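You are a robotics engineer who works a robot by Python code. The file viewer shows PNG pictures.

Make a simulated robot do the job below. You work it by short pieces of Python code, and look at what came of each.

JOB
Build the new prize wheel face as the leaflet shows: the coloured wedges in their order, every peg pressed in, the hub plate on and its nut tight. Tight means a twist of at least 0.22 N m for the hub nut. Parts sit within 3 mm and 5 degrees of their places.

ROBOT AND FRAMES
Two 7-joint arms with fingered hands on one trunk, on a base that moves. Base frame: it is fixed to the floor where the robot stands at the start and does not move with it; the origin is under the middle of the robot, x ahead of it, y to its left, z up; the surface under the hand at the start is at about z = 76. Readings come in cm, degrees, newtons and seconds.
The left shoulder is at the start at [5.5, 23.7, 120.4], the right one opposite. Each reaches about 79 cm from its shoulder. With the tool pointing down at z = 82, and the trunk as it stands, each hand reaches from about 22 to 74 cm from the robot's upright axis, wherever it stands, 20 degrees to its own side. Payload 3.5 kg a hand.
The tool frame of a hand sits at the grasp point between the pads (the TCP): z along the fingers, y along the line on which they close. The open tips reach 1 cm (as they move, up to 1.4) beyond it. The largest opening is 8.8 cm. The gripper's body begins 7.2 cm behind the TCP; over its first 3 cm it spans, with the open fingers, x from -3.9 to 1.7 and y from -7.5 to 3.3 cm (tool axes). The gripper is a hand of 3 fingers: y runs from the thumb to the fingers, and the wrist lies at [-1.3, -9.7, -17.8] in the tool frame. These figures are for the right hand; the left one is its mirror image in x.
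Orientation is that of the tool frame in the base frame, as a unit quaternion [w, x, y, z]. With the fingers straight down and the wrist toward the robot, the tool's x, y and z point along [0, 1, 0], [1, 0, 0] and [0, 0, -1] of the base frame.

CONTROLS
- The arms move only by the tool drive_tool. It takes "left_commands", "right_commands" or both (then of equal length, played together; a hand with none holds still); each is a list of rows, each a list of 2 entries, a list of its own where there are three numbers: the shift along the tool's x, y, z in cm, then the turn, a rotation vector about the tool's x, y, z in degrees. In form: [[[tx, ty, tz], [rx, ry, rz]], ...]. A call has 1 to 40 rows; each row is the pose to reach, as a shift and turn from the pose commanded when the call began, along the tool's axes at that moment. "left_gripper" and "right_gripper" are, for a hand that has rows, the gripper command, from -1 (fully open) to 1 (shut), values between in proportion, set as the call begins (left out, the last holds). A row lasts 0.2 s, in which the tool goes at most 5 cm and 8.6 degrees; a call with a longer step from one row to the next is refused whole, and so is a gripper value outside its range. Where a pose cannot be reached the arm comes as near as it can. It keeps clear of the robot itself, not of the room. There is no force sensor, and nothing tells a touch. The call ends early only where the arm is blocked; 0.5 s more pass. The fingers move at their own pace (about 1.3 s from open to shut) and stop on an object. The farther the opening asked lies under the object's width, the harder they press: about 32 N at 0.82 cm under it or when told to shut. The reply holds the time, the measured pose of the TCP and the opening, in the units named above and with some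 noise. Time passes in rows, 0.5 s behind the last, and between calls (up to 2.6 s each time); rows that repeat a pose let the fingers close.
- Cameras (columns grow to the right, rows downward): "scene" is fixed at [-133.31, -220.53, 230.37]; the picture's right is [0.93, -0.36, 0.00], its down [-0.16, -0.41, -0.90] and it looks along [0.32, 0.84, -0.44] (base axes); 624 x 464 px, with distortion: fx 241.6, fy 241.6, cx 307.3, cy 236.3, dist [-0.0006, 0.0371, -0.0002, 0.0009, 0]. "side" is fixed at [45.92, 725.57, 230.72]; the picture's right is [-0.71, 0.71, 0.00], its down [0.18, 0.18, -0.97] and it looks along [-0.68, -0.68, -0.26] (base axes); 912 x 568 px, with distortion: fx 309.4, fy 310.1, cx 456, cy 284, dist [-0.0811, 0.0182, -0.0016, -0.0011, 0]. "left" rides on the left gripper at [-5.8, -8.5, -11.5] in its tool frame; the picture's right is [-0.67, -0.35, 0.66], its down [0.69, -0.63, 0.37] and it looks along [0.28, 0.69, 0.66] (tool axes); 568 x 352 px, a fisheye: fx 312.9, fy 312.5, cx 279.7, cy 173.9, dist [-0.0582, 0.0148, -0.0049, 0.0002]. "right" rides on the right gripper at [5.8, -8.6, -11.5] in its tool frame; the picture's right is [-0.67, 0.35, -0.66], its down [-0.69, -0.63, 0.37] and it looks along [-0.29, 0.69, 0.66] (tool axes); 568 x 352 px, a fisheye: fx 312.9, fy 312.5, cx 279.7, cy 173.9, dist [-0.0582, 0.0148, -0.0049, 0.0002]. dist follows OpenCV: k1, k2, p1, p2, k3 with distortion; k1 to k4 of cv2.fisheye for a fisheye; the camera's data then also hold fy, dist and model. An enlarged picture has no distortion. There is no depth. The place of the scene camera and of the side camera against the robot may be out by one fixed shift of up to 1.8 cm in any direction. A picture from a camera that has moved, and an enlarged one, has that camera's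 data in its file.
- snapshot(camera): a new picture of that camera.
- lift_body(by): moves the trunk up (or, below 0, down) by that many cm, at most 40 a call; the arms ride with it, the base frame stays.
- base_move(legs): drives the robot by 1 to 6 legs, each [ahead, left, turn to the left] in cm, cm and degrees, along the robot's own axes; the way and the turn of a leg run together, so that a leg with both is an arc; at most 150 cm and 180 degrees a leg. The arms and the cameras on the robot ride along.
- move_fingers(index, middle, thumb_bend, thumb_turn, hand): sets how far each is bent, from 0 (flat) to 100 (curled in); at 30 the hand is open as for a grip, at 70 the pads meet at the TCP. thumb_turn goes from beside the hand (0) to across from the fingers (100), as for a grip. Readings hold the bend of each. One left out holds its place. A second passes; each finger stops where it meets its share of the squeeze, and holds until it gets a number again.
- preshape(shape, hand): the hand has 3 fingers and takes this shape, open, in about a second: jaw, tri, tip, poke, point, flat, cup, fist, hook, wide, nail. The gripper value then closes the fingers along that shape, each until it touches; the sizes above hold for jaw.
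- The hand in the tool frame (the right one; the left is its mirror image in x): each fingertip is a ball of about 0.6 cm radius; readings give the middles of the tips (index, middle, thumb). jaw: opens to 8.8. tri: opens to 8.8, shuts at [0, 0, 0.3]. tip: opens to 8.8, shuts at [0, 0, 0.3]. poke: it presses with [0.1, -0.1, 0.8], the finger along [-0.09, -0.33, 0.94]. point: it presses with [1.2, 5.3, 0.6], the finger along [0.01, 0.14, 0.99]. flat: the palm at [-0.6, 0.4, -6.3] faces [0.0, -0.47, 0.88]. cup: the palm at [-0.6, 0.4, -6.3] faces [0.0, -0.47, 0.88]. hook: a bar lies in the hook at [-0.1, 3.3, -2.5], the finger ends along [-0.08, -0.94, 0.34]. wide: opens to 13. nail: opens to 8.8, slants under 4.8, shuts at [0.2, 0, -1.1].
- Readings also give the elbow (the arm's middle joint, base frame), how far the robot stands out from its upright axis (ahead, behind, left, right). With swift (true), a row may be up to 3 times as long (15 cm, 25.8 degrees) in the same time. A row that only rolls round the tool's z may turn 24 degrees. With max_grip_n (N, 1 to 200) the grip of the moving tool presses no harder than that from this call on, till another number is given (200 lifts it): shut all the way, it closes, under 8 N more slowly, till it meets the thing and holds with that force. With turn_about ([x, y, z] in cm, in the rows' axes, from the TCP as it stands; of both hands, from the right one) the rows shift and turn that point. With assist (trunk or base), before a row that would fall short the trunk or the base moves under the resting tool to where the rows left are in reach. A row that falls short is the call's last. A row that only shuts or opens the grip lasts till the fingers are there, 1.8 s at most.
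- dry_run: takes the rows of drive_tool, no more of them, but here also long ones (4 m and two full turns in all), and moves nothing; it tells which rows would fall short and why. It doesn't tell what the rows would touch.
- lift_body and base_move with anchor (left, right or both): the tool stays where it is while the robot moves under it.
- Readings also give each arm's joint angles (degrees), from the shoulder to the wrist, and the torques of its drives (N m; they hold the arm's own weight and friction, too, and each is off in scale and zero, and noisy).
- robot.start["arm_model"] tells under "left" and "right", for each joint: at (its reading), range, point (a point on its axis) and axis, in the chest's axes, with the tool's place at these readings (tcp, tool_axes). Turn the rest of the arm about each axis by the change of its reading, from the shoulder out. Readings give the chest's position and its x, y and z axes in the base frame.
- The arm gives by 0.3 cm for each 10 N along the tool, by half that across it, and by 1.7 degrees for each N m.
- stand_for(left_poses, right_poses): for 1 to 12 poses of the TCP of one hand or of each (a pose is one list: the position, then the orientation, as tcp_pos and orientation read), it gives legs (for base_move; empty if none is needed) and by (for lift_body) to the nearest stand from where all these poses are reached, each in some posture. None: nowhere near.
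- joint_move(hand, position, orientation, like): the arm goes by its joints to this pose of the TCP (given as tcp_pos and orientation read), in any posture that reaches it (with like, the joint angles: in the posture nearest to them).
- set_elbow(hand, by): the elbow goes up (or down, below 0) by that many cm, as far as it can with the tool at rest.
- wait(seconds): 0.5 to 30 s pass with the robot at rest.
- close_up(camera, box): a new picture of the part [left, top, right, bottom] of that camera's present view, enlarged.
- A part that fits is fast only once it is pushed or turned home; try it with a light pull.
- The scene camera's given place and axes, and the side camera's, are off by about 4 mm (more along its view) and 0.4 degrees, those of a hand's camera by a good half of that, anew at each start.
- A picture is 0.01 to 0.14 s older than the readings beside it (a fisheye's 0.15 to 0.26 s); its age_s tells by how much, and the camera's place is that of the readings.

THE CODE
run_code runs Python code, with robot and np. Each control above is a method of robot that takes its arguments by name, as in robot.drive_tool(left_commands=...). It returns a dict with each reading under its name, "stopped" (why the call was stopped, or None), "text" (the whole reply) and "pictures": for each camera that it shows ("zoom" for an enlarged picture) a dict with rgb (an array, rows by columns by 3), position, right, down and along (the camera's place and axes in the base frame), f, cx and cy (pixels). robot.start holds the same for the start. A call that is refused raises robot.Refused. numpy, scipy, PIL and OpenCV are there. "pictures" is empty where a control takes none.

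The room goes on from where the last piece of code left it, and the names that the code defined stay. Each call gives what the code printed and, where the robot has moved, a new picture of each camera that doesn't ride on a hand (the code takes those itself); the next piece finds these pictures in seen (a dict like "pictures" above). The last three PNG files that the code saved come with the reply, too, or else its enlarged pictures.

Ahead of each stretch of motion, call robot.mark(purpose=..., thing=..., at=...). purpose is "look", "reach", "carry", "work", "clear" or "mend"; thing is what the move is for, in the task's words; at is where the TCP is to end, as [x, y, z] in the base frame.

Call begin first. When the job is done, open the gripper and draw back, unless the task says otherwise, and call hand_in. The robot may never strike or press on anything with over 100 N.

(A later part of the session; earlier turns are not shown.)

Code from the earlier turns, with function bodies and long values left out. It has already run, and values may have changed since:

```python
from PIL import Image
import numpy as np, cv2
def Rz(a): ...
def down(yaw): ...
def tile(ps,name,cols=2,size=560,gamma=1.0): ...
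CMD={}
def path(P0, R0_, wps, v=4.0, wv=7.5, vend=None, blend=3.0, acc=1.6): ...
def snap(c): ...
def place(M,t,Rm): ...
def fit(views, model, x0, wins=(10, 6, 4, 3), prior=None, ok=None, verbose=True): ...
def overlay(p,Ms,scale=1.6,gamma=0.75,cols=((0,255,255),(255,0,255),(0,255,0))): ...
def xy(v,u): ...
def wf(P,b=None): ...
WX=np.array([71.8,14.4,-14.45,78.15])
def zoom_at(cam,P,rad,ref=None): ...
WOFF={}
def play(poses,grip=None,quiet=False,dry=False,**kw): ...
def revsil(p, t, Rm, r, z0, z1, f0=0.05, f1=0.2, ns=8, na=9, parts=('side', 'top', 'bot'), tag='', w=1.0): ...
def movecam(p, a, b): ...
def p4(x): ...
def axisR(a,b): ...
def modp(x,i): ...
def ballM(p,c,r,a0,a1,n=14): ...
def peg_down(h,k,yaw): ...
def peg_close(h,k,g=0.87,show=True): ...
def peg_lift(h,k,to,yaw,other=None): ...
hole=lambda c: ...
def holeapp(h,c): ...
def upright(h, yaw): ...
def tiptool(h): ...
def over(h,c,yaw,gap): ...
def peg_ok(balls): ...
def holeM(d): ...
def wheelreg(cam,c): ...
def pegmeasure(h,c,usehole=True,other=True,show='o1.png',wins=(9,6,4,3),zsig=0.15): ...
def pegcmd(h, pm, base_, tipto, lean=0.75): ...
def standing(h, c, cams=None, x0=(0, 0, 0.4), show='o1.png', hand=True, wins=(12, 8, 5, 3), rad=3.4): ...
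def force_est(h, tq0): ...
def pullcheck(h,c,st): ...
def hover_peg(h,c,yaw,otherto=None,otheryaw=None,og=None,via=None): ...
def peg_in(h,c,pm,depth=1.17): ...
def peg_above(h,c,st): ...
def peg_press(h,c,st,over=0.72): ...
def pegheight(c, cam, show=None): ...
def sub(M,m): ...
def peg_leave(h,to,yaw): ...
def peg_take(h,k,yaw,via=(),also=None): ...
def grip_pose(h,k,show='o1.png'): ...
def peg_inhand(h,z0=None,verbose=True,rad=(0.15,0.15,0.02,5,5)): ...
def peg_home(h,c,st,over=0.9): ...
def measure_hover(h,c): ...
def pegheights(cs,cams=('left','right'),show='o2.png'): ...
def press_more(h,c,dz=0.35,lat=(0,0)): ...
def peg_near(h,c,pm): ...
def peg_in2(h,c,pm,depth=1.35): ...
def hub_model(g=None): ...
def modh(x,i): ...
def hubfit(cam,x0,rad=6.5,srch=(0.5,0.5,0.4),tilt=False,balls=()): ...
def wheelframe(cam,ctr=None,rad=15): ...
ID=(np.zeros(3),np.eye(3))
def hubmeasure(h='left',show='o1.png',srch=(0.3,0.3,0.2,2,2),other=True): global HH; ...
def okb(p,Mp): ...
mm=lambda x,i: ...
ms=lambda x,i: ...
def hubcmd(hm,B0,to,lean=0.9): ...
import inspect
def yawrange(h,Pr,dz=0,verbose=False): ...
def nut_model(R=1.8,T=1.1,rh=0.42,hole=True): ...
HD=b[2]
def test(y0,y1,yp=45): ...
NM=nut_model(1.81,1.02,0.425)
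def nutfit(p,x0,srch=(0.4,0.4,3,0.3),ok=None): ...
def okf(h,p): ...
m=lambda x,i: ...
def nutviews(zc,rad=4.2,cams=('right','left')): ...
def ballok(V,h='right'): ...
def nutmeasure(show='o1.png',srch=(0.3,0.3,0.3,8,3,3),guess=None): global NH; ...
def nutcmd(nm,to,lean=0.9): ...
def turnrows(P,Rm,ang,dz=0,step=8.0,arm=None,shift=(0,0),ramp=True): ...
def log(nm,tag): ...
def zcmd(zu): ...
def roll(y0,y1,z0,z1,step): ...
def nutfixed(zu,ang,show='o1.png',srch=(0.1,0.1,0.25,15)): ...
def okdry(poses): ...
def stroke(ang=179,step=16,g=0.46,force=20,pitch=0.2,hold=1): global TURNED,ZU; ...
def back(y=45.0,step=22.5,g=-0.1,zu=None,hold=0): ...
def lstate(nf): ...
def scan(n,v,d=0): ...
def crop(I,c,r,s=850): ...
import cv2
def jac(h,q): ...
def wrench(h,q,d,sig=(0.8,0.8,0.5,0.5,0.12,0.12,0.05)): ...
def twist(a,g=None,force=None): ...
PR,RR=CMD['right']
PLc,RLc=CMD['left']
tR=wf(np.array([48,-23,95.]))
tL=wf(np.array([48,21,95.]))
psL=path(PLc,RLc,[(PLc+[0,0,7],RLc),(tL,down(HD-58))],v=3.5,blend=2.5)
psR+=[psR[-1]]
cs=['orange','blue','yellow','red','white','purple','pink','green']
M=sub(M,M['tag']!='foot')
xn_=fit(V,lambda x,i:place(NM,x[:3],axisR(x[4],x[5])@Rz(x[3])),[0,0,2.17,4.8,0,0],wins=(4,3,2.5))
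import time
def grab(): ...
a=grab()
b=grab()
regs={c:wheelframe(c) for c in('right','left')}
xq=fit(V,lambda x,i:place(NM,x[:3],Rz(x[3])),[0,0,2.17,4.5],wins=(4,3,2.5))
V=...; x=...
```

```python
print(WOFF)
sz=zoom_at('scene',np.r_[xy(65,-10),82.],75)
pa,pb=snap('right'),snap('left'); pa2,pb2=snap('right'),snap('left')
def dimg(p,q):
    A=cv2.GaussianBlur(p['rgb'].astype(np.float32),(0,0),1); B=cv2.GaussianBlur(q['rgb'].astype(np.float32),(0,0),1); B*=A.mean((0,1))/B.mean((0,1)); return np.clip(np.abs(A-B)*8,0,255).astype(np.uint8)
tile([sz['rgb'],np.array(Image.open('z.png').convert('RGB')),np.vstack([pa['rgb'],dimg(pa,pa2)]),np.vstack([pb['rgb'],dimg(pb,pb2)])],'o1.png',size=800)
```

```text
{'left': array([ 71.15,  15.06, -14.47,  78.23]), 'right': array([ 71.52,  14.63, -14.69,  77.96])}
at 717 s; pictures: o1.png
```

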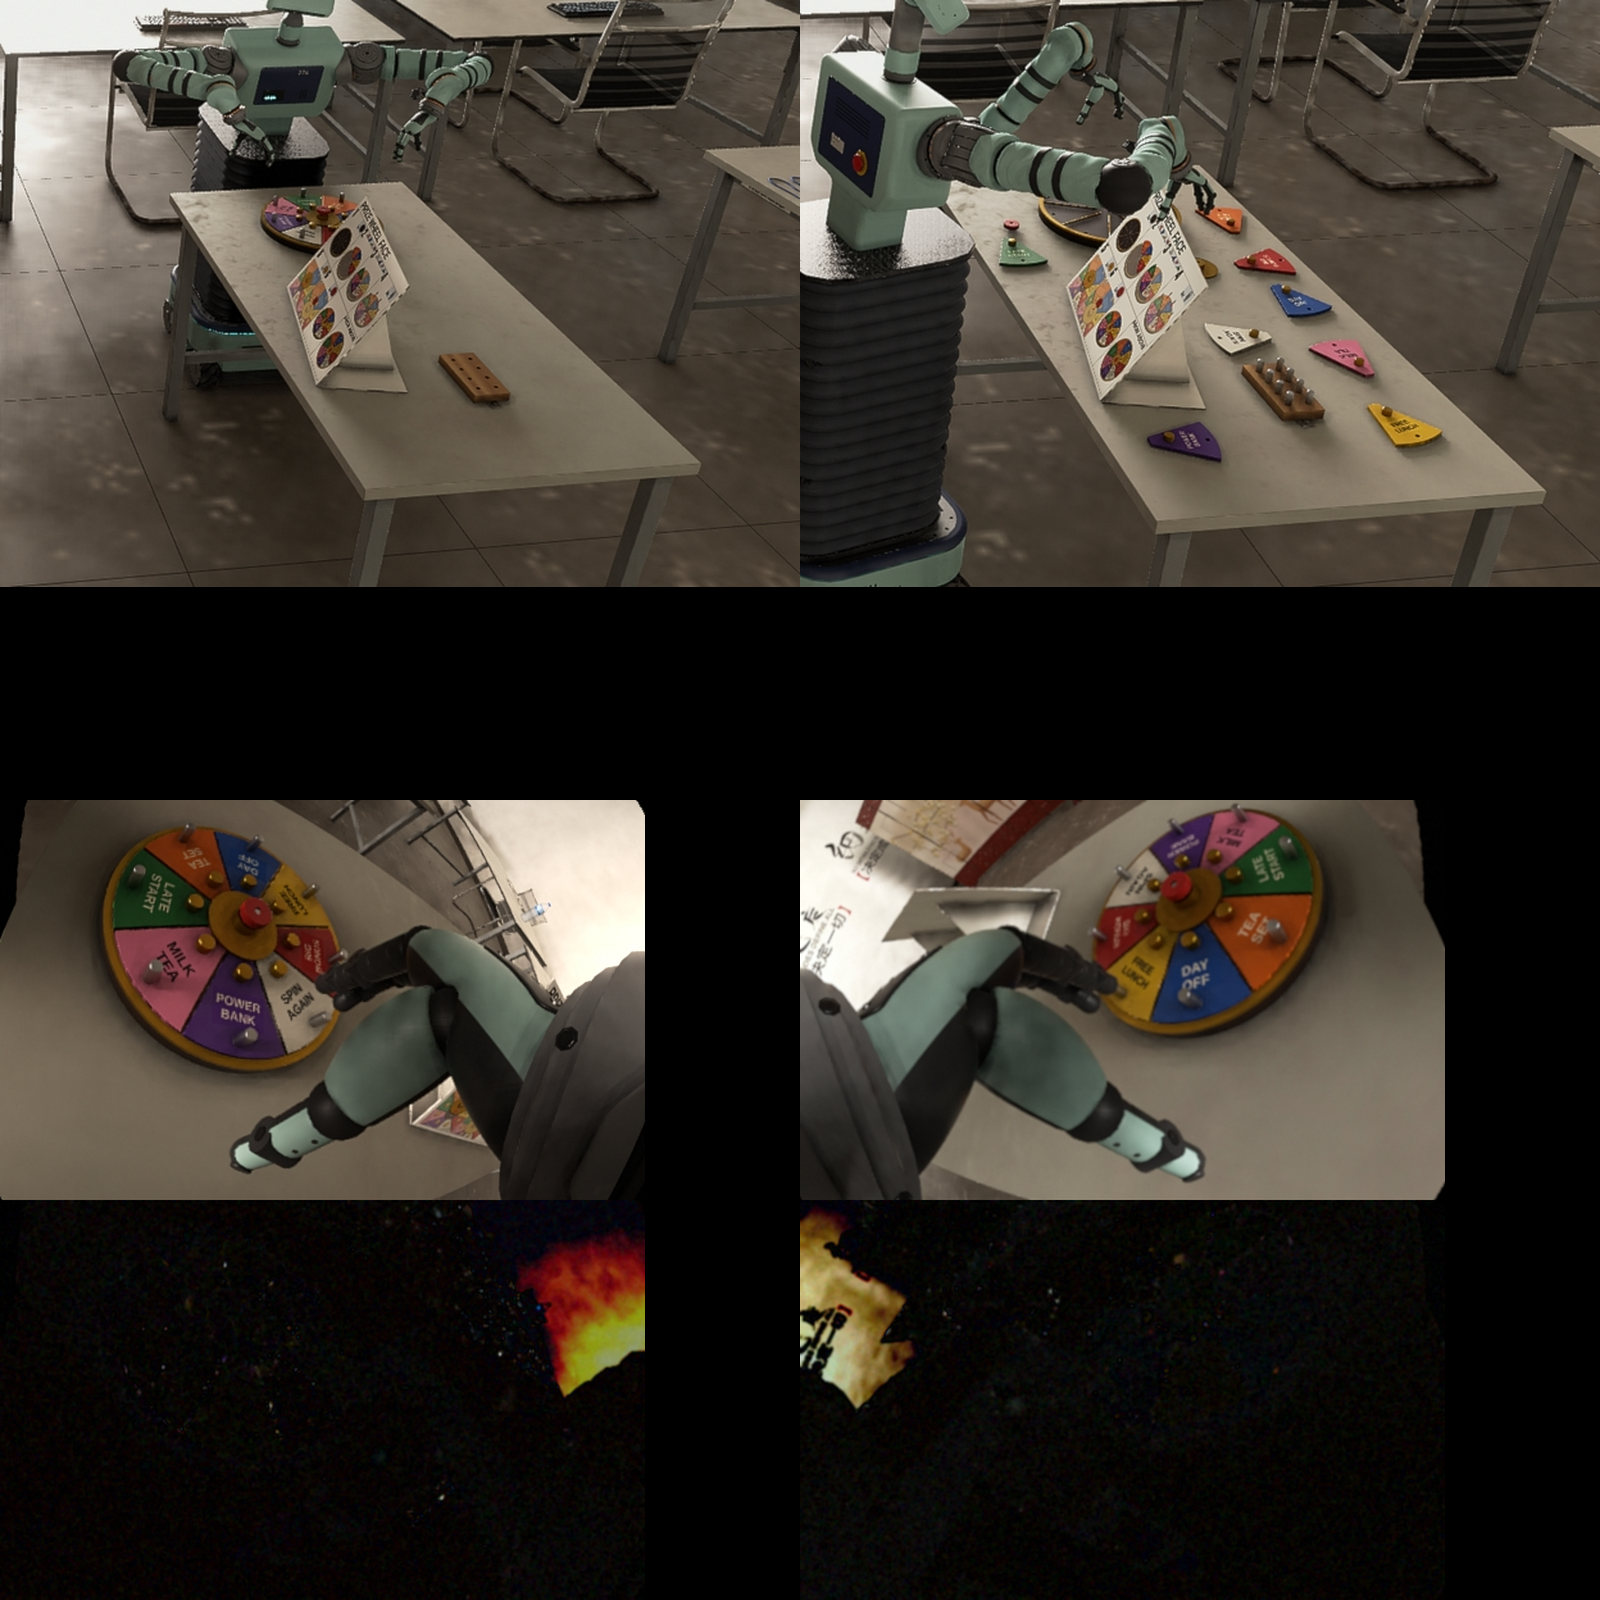

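Request:
hand_in()

```text
Handed in.
```

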